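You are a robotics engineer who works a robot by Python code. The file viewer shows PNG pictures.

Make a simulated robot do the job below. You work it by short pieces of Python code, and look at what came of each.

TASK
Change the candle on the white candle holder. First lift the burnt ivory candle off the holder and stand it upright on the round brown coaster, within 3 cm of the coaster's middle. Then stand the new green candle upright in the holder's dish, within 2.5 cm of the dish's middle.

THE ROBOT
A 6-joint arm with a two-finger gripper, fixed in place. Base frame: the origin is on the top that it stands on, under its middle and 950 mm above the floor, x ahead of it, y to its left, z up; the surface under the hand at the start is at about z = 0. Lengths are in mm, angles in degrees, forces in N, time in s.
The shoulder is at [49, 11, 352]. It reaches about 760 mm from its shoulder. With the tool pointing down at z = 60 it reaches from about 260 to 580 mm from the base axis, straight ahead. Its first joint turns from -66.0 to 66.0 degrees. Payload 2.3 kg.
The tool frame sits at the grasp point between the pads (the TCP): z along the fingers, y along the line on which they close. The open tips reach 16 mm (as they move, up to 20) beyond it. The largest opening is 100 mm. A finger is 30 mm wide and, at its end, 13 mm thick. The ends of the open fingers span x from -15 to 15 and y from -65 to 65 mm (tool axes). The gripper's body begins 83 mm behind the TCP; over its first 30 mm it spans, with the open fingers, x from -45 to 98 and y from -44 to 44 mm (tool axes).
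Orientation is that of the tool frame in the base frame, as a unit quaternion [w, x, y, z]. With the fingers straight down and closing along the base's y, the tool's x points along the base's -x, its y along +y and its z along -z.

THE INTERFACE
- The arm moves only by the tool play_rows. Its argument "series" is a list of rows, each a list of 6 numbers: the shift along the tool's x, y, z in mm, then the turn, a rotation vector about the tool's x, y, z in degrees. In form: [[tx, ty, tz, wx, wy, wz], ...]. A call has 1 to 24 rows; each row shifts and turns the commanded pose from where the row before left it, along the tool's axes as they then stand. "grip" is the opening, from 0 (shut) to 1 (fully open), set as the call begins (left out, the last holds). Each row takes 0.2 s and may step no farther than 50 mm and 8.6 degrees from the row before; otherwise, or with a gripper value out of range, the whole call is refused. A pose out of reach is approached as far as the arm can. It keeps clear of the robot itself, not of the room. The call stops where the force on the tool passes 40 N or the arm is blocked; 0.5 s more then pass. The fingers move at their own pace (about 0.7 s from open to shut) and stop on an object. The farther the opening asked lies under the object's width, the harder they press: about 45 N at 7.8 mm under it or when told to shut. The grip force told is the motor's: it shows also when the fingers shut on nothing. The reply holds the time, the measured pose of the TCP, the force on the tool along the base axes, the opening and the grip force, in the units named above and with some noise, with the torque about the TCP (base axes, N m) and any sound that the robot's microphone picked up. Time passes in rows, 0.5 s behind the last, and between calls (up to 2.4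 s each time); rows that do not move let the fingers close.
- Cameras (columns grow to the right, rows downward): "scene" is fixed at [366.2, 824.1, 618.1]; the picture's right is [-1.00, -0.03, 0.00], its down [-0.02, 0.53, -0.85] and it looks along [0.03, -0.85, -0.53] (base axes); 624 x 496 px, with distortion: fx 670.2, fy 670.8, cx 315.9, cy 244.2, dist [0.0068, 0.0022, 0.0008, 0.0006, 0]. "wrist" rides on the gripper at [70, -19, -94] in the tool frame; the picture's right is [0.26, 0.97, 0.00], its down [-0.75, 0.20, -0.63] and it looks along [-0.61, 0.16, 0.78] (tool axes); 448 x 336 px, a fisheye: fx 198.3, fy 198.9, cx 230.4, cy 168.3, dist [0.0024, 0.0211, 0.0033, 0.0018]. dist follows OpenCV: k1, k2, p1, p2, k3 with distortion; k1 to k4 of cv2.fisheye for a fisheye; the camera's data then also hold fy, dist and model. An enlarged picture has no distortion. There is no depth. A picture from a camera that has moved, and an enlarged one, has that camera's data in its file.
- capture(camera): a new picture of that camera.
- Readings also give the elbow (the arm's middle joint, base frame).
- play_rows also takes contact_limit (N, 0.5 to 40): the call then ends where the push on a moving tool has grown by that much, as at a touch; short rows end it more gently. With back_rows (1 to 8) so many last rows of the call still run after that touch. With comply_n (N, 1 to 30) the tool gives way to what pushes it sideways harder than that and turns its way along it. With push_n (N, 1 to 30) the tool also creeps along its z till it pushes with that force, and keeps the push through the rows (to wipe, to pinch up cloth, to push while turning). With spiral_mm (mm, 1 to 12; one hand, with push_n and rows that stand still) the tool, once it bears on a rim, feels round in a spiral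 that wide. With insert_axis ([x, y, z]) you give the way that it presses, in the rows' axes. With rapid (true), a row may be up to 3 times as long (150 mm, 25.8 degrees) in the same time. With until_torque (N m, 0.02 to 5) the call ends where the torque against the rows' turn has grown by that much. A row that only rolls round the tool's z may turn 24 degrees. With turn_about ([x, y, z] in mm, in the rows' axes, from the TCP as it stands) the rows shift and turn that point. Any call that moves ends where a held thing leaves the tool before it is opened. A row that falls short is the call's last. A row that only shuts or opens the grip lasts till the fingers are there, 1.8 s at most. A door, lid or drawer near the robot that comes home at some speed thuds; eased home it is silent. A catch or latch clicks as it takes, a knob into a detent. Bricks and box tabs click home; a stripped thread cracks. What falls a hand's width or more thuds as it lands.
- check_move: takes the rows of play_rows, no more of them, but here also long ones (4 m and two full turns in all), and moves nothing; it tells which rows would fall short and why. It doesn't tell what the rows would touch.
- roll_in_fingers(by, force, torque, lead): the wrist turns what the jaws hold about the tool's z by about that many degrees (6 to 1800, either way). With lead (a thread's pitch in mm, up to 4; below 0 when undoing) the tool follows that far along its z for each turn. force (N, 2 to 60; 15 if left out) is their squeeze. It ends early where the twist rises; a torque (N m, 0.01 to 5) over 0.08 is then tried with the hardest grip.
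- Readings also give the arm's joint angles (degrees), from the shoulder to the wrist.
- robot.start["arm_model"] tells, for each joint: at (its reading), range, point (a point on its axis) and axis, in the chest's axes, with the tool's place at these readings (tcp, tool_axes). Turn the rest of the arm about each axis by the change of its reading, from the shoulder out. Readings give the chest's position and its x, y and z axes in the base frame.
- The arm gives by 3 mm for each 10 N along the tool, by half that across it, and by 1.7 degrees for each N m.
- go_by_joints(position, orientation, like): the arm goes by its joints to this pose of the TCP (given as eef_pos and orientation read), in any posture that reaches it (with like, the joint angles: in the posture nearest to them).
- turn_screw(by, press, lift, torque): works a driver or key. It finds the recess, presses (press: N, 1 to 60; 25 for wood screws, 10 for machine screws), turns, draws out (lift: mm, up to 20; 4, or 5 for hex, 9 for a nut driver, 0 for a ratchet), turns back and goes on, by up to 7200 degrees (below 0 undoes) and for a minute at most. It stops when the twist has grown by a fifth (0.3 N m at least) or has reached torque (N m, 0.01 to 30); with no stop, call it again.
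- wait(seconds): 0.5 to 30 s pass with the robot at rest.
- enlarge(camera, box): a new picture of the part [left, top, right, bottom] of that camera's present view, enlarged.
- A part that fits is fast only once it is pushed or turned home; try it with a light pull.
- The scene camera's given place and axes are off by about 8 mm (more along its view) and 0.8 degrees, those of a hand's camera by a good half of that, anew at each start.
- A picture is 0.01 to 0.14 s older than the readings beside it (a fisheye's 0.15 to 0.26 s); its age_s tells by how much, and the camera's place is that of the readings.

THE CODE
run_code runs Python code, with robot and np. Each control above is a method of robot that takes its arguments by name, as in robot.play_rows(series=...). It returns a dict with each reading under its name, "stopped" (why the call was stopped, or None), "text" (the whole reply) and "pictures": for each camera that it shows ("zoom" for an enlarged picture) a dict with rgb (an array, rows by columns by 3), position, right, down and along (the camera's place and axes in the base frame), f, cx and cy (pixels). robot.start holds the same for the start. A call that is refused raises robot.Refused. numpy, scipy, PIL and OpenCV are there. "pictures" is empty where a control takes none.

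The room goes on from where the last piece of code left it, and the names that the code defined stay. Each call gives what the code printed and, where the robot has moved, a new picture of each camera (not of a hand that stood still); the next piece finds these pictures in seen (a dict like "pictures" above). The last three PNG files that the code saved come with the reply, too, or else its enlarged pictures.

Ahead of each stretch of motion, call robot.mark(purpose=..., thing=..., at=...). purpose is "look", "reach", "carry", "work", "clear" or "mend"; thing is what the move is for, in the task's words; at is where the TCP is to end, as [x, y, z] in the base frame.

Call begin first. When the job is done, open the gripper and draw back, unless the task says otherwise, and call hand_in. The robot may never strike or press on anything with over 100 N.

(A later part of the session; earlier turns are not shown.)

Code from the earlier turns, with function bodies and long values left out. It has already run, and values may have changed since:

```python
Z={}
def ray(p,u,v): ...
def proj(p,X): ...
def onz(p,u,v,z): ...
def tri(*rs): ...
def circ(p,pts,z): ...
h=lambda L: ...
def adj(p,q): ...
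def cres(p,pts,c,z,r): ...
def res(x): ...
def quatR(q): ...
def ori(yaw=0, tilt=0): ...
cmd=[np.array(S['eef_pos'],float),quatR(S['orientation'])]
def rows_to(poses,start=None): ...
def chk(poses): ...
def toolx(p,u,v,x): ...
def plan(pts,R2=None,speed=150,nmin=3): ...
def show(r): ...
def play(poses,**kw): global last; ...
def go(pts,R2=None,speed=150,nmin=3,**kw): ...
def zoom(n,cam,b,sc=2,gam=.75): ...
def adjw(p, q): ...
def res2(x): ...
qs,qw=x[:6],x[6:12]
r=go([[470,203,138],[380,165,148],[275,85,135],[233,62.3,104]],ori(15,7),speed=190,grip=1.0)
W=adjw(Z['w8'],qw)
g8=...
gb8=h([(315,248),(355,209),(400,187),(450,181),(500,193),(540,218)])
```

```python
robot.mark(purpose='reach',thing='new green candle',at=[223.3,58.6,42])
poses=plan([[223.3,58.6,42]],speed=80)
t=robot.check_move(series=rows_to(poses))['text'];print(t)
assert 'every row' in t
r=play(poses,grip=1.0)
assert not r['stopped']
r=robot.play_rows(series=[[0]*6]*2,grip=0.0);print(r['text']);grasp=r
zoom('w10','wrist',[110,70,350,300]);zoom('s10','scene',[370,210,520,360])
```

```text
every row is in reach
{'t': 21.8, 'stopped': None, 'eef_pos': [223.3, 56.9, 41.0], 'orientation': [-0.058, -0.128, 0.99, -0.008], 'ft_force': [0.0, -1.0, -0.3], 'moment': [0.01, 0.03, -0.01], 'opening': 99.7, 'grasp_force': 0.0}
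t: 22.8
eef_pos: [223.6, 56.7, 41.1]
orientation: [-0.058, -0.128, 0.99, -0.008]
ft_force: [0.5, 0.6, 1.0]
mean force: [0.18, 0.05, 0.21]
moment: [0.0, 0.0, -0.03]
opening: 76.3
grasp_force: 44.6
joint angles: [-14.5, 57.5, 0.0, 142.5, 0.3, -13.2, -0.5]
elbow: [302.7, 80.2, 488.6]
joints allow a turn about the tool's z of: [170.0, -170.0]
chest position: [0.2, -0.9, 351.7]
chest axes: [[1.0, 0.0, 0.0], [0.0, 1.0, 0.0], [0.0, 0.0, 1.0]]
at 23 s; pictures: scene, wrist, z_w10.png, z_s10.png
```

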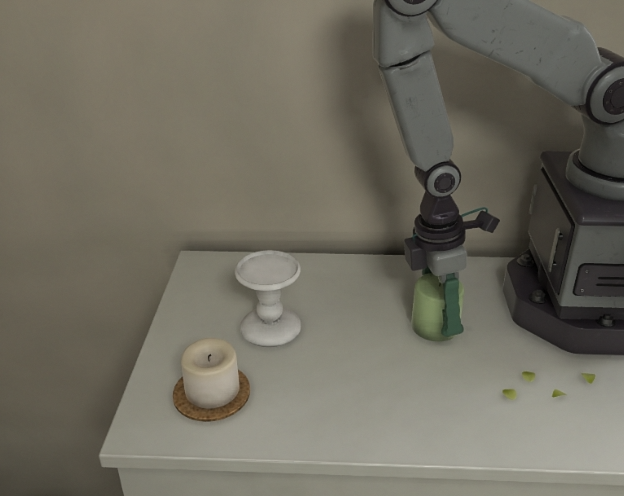

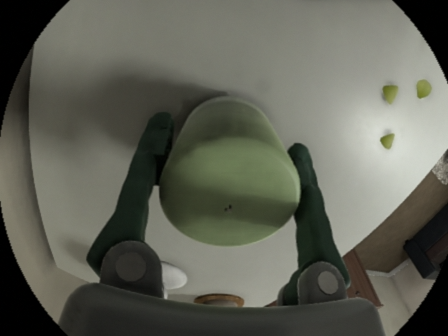

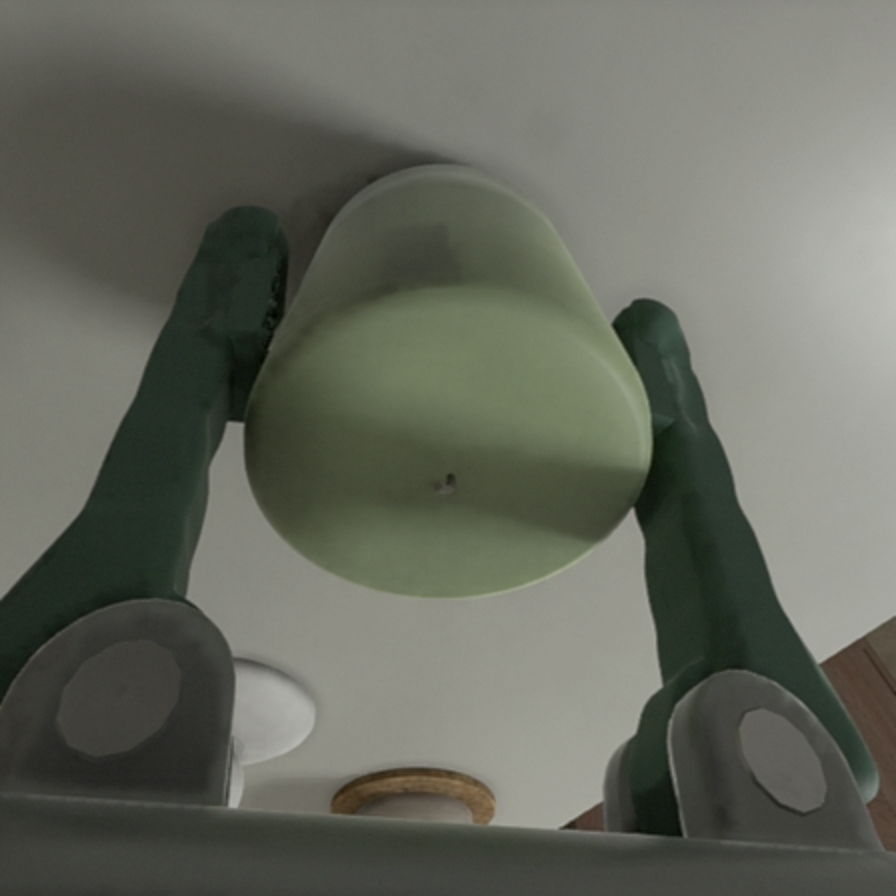

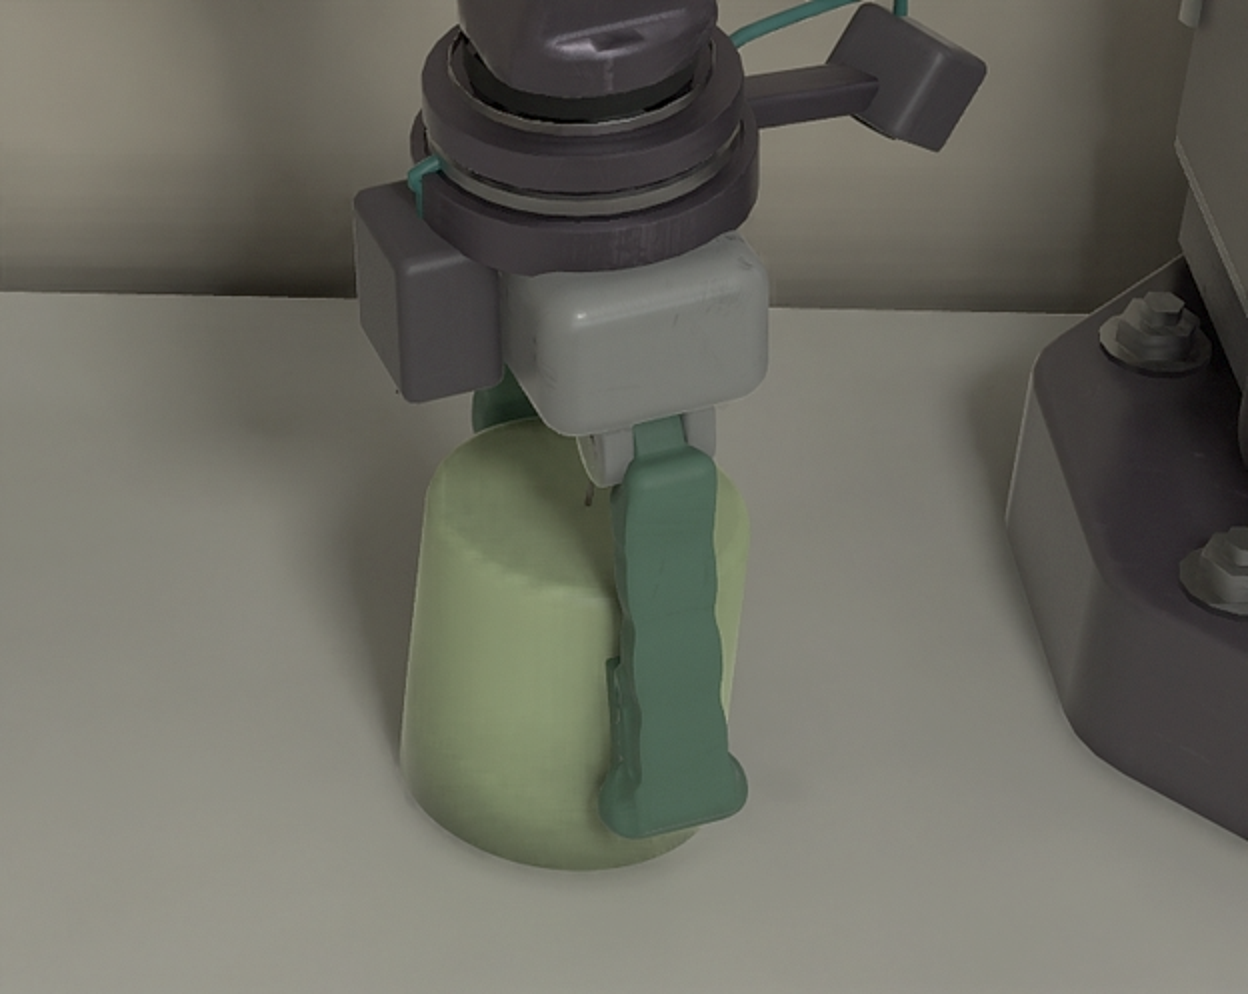

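```python
W=adjw(Z['w10'],qw)
g10=h([(244,440),(258,500),(300,552),(370,587),(450,598),(530,583),(600,545),(640,497),(652,440),(635,375)])
gb10=h([(335,218),(365,187),(400,169),(440,164),(480,171),(520,193)])
for z in [66,68,70]:print(z,circ(W,g10,z))
for z in [-2,0,2]:print(z,circ(W,gb10,z))
robot.mark(purpose='carry',thing='new green candle',at=[467.5,69.3,143])
poses=plan([[229,60,95],[270,64,155],[350,67.5,174],[430,69,171],[467,69.3,158]],speed=160)
t=robot.check_move(series=rows_to(poses))['text'];print(t,len(poses))
assert 'every row' in t
r=play(poses,grip=0.0)
zoom('w11','wrist',[130,40,330,260]);zoom('s11','scene',[195,190,335,330])
```

```text
66 (array([231.5,  62.3,  37.6]), np.float64(0.151683897432968))
68 (array([229.9,  61.3,  36.6]), np.float64(0.1476919863759578))
70 (array([228.3,  60.4,  35.6]), np.float64(0.1437000753189517))
-2 (array([226.1,  57.6,  34.2]), np.float64(0.07262410203793104))
0 (array([225.3,  57.2,  33.7]), np.float64(0.07161540334143605))
2 (array([224.5,  56.7,  33.3]), np.float64(0.07060670464493865))
every row is in reach 16
{'t': 26.5, 'stopped': None, 'eef_pos': [466.3, 69.8, 158.7], 'orientation': [-0.06, -0.129, 0.99, -0.008], 'ft_force': [-0.7, 0.2, -3.0], 'moment': [-0.02, 0.0, 0.01], 'opening': 76.3, 'grasp_force': 45.0}
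at 26 s; pictures: scene, wrist, z_w11.png, z_s11.png
```

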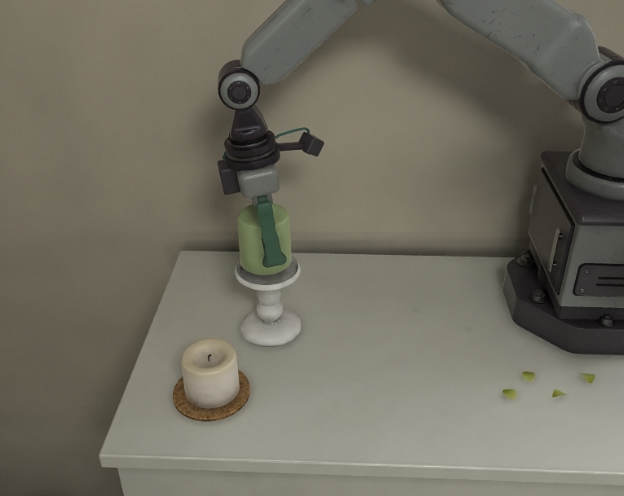

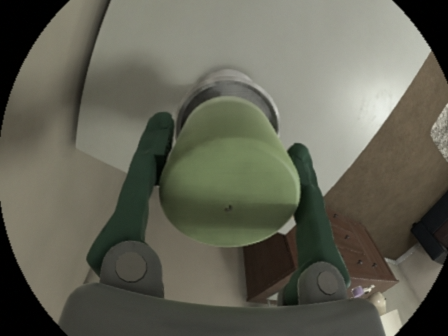

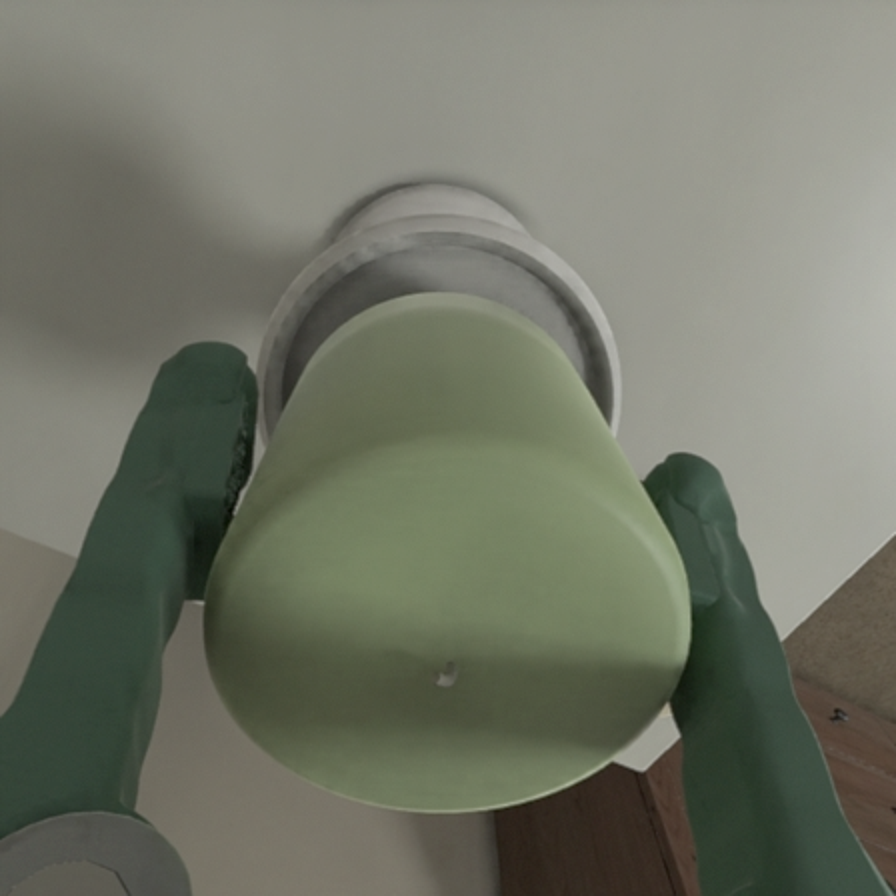

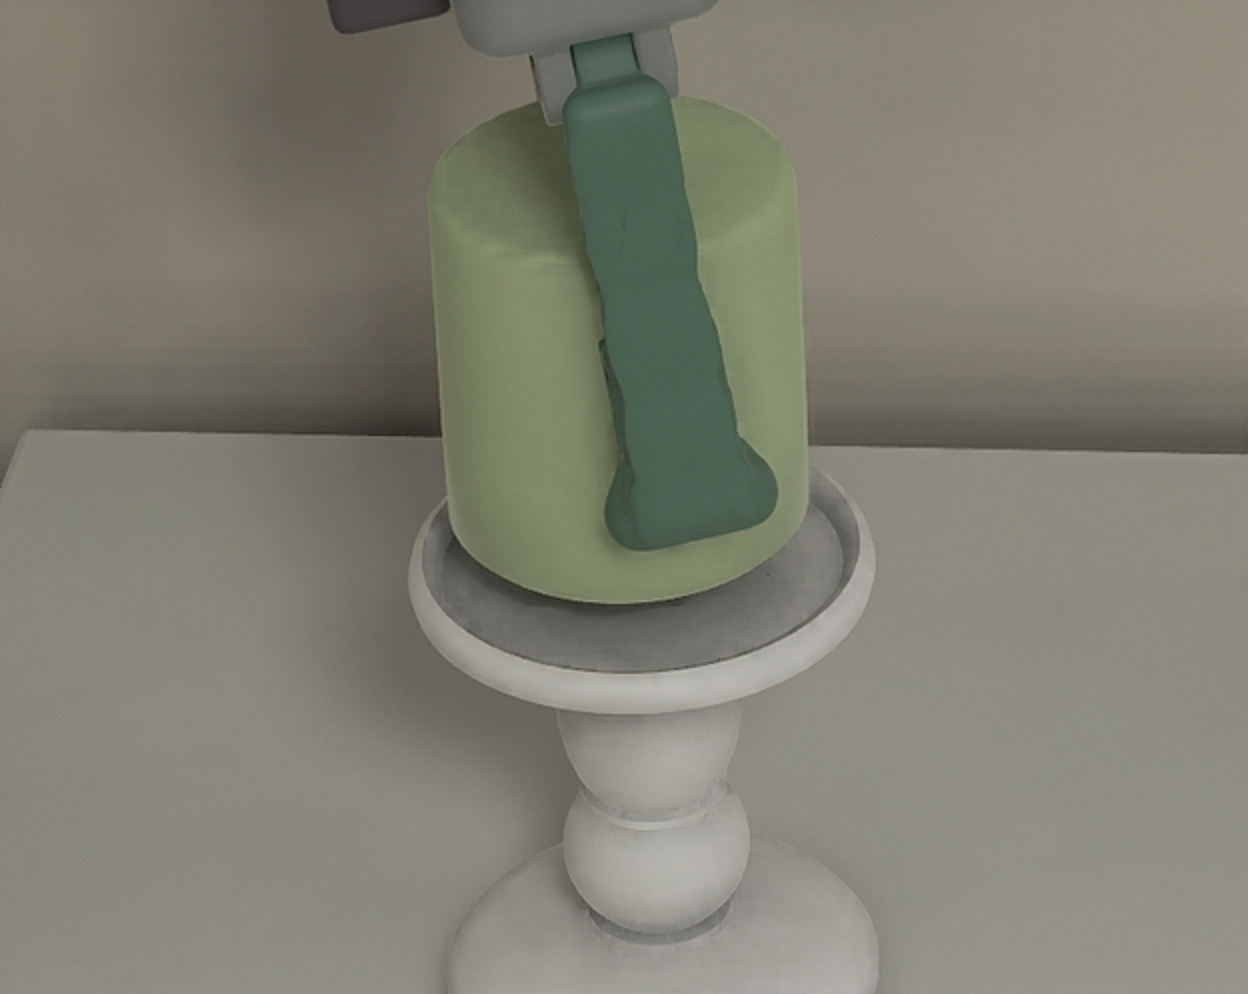

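```python
W=adjw(Z['w11'],qw);Sx=adj(Z['s11'],qs)
d11=h([(265,400),(277,335),(315,280),(370,243),(435,231),(500,243),(560,282),(600,340),(612,395)])
b11=h([(320,347),(350,317),(390,299),(435,292),(480,298),(520,315),(550,340)])
ds11=h([(421,570),(440,615),(510,655),(620,673),(730,660),(820,615),(859,550),(845,505),(435,520)])
bs11=h([(452,530),(480,566),(540,594),(620,604),(700,592),(770,560),(805,520)])
print('dish',circ(W,d11,106.4),circ(Sx,ds11,106.4))
for z in [116,118,120]:print(z,circ(W,b11,z),circ(Sx,bs11,z))
```

```text
dish (array([469.5,  68. ,  42.6]), np.float64(0.19770523475887367)) (array([470.1,  70.6,  42.5]), np.float64(0.34789215706615617))
116 (array([471.8,  68.9,  34.8]), np.float64(0.11433752412477541)) (array([472. ,  68.8,  34.9]), np.float64(0.11530715587850986))
118 (array([471. ,  68.5,  34.3]), np.float64(0.11274058699161951)) (array([471.6,  71.8,  34.8]), np.float64(0.11485355324249104))
120 (array([470.2,  68. ,  33.8]), np.float64(0.11114364985845271)) (array([471.2,  74.8,  34.6]), np.float64(0.11439995060641521))
at 26 s; pictures: none, as the robot has not moved
```

```python
robot.mark(purpose='carry',thing='new green candle',at=[465,69,143])
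R=cmd[1]
r=play([([465.8,69.1,155],R)]+[([464.8,69,z],R) for z in [152,149.5,147.5,146,144.5,143,141.5,140,138.5,137]],grip=0.0,contact_limit=3.5)
zoom('w12','wrist',[130,40,330,260]);zoom('s12','scene',[195,190,335,330])
```

```text
t: 28.5
eef_pos: [465.0, 68.3, 144.0]
orientation: [-0.06, -0.129, 0.99, -0.008]
ft_force: [0.0, 0.4, -2.6]
moment: [0.04, -0.02, -0.02]
opening: 76.3
grasp_force: 45.1
joint angles: [-8.7, 53.5, 0.0, 81.1, -0.9, 52.2, -5.5]
elbow: [300.8, 45.0, 511.2]
joints allow a turn about the tool's z of: [170.0, -160.0]
chest position: [0.2, -0.9, 351.7]
chest axes: [[1.0, 0.0, 0.0], [0.0, 1.0, 0.0], [0.0, 0.0, 1.0]]
stopped in row 8: the force on the tool changed by as much as was asked; the commanded pose now lies on the row's line, as far along as the tool got
at 29 s; pictures: scene, wrist, z_w12.png, z_s12.png
```

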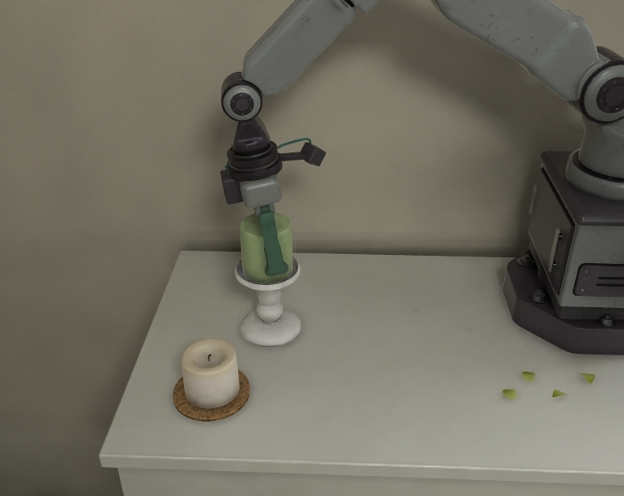

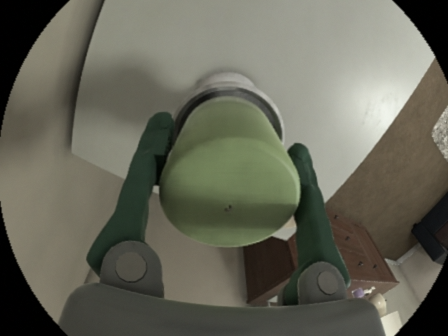

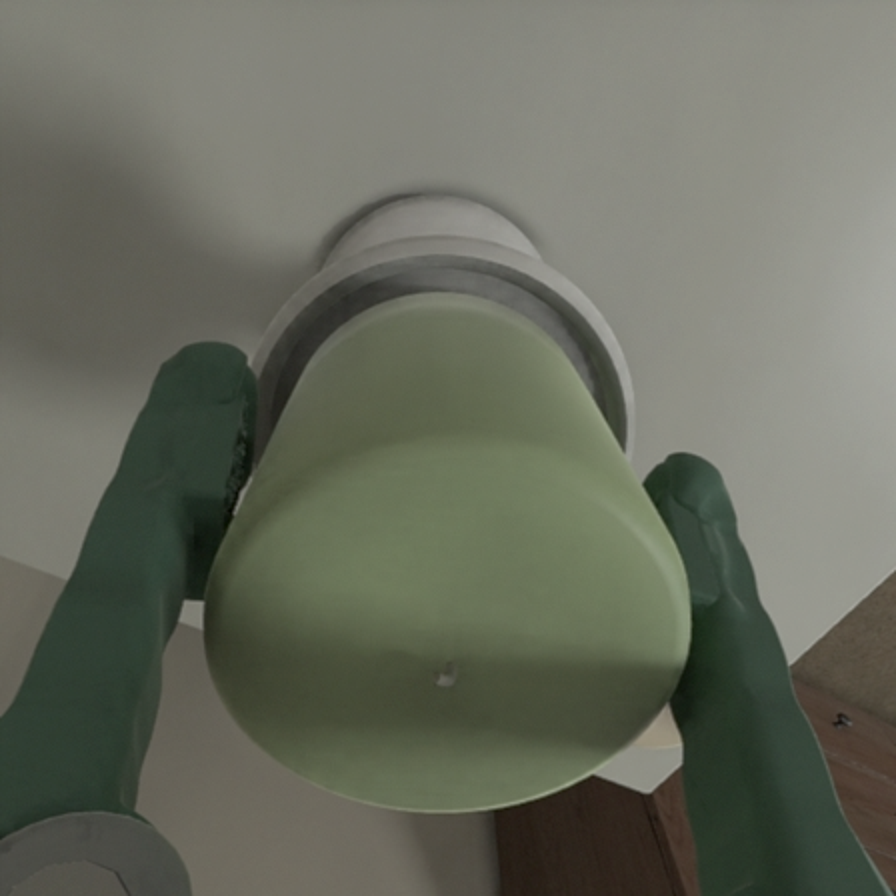

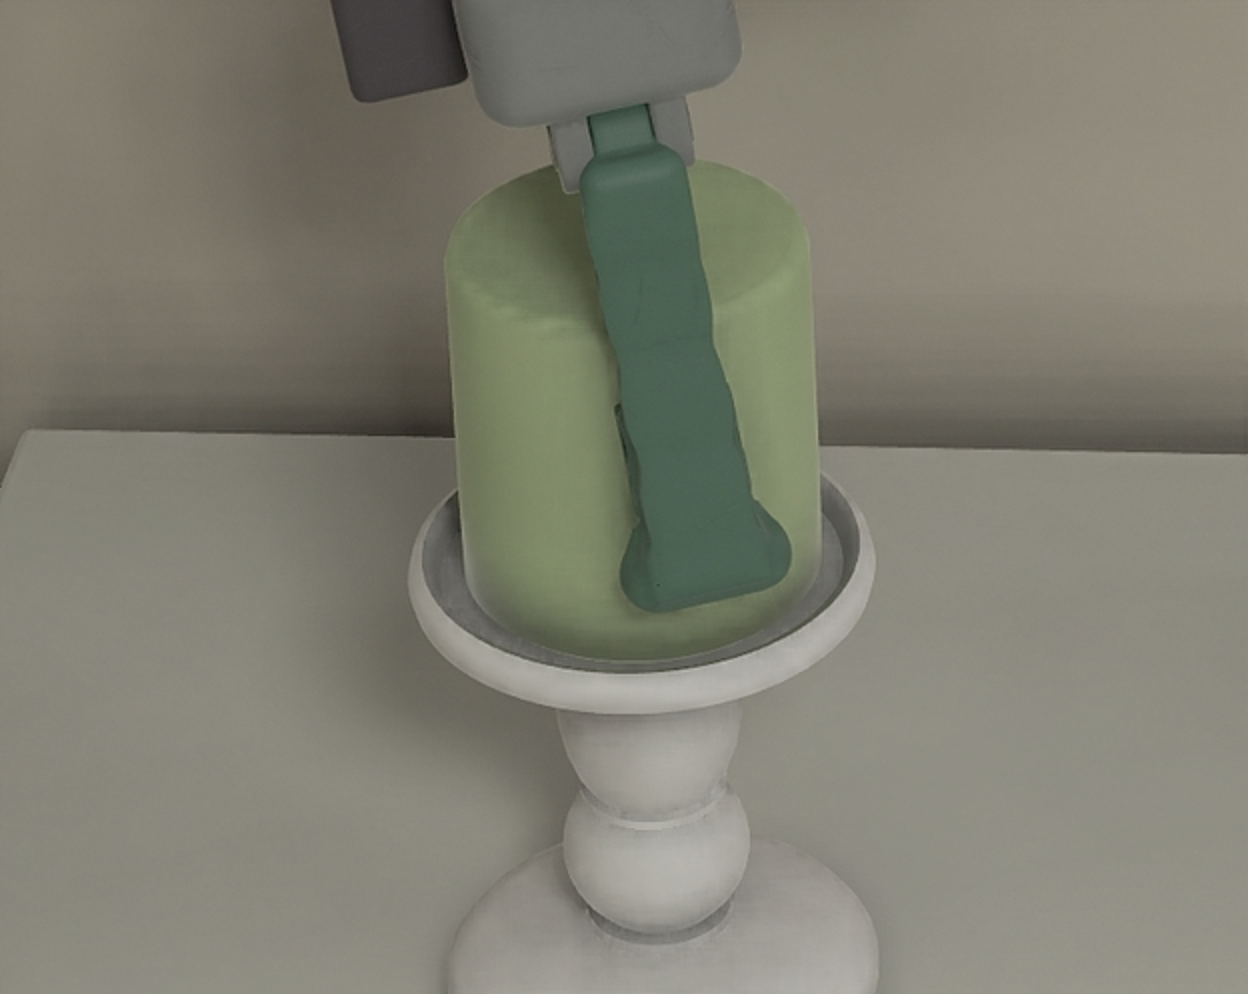

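```python
cmd[:]=[np.array([464.8,69,144.]),ori(15,7)]
robot.mark(purpose='clear',thing='new green candle',at=[465,69,270])
print(robot.check_move(series=rows_to([([465,69,270],cmd[1])]))['text'])
r=play([tuple(cmd)],grip=1.0)
assert r['opening']>90
r=go([[465,69,270]],speed=140,grip=1.0)
zoom('w13','wrist',[160,50,320,190]);zoom('s13','scene',[150,190,330,440])
```

```text
every row is in reach
{'t': 29.1, 'stopped': None, 'eef_pos': [465.2, 68.3, 144.1], 'orientation': [-0.059, -0.128, 0.99, -0.008], 'ft_force': [-0.3, -0.3, -0.4], 'moment': [0.01, 0.01, 0.02], 'opening': 100.0, 'grasp_force': 0.1}
{'t': 31.0, 'stopped': None, 'eef_pos': [465.8, 69.4, 269.6], 'orientation': [-0.059, -0.128, 0.99, -0.008], 'ft_force': [1.2, -0.1, -0.4], 'moment': [0.0, 0.02, 0.01], 'opening': 100.0, 'grasp_force': 0.0}
at 31 s; pictures: scene, wrist, z_w13.png, z_s13.png
```

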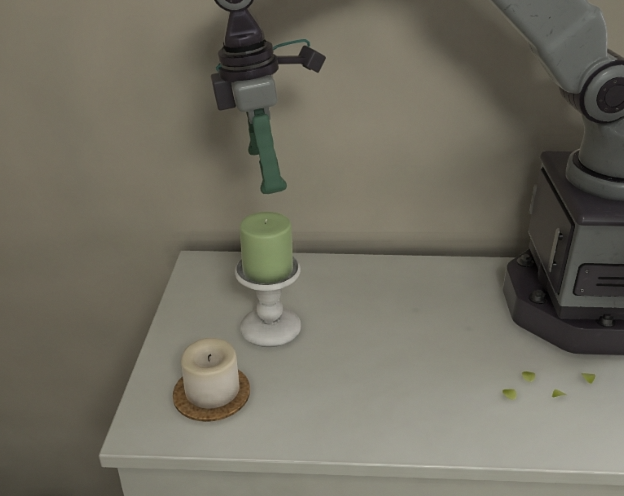

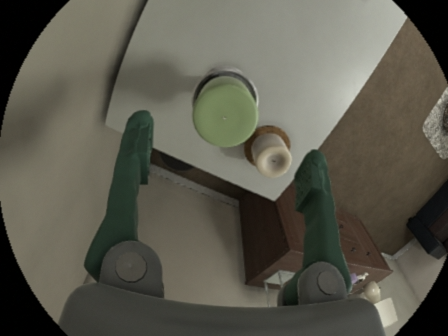

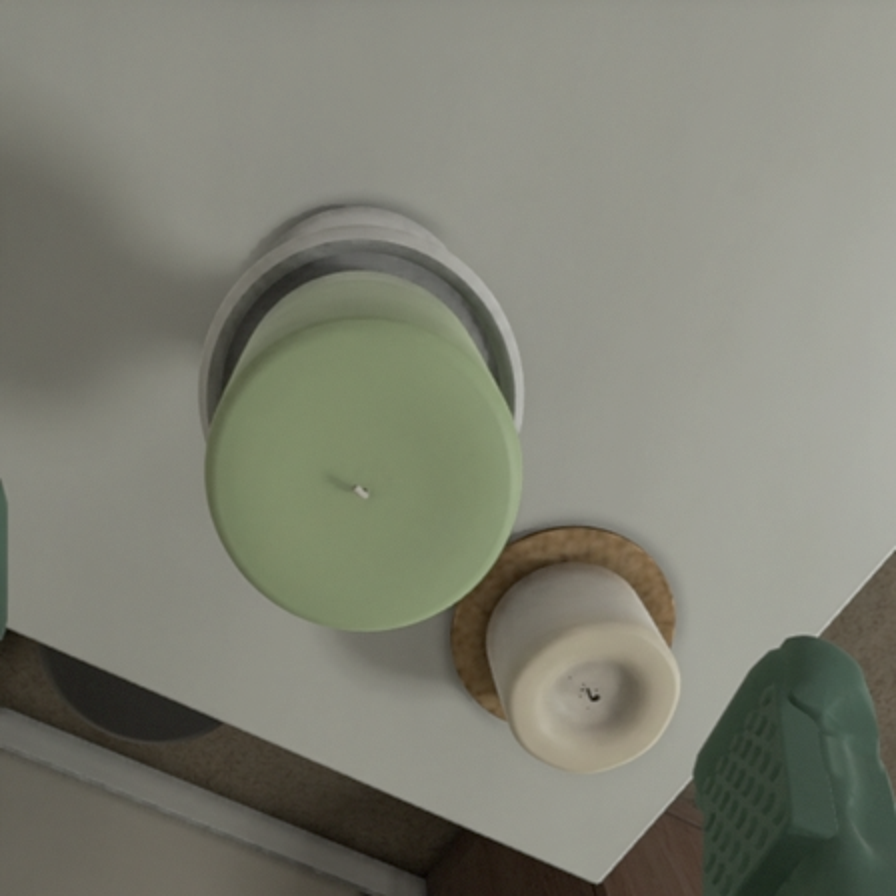

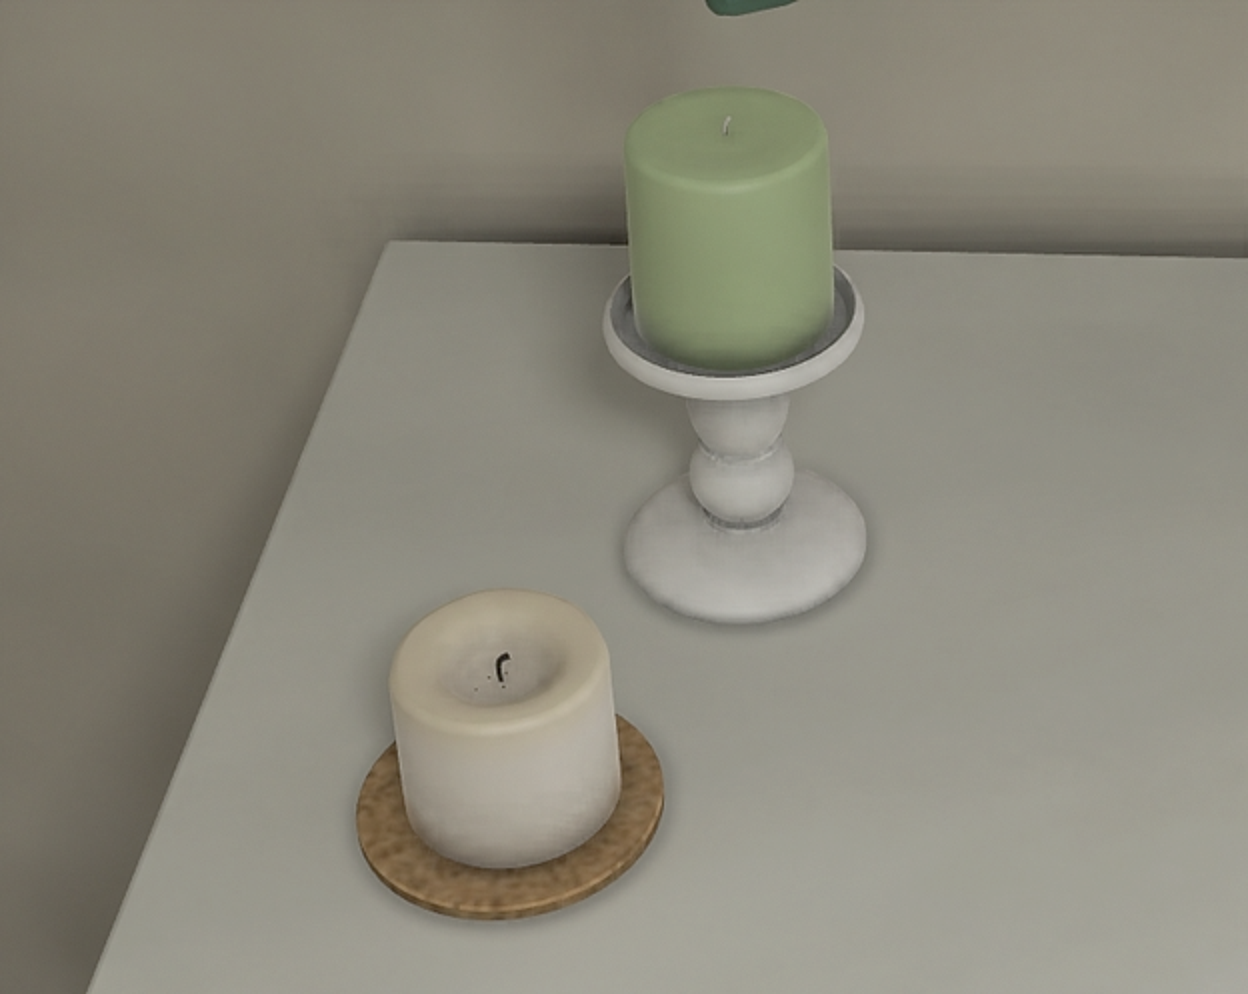

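```python
Sx=adj(Z['s13'],qs)
print('ivory foot',circ(Sx,h([(407,820),(435,852),(500,868),(560,857),(603,828),(620,790)]),7),'coaster',circ(Sx,h([(358,810),(385,752),(640,730),(663,785),(610,870),(500,910),(410,890)]),5.3))
print('green foot',circ(Sx,h([(637,330),(670,358),(730,370),(790,359),(830,325)]),104),'top',onz(Sx,363,67,175),'dish',circ(Sx,h([(611,320),(650,363),(730,377),(810,360),(855,310),(845,280)]),106.4))
```

```text
ivory foot (array([531.2, 206.1,  35. ]), np.float64(0.29919303034364947)) coaster (array([531.9, 206.9,  49.1]), np.float64(0.41768144240439))
green foot (array([469.4,  70.4,  34.5]), np.float64(0.25307696297430327)) top [469.4  69.2 175. ] dish (array([469.9,  70.5,  42.3]), np.float64(0.24617350750561443))
at 31 s; pictures: none, as the robot has not moved
```

Request:
hand_in()

```text
Handed in.
```

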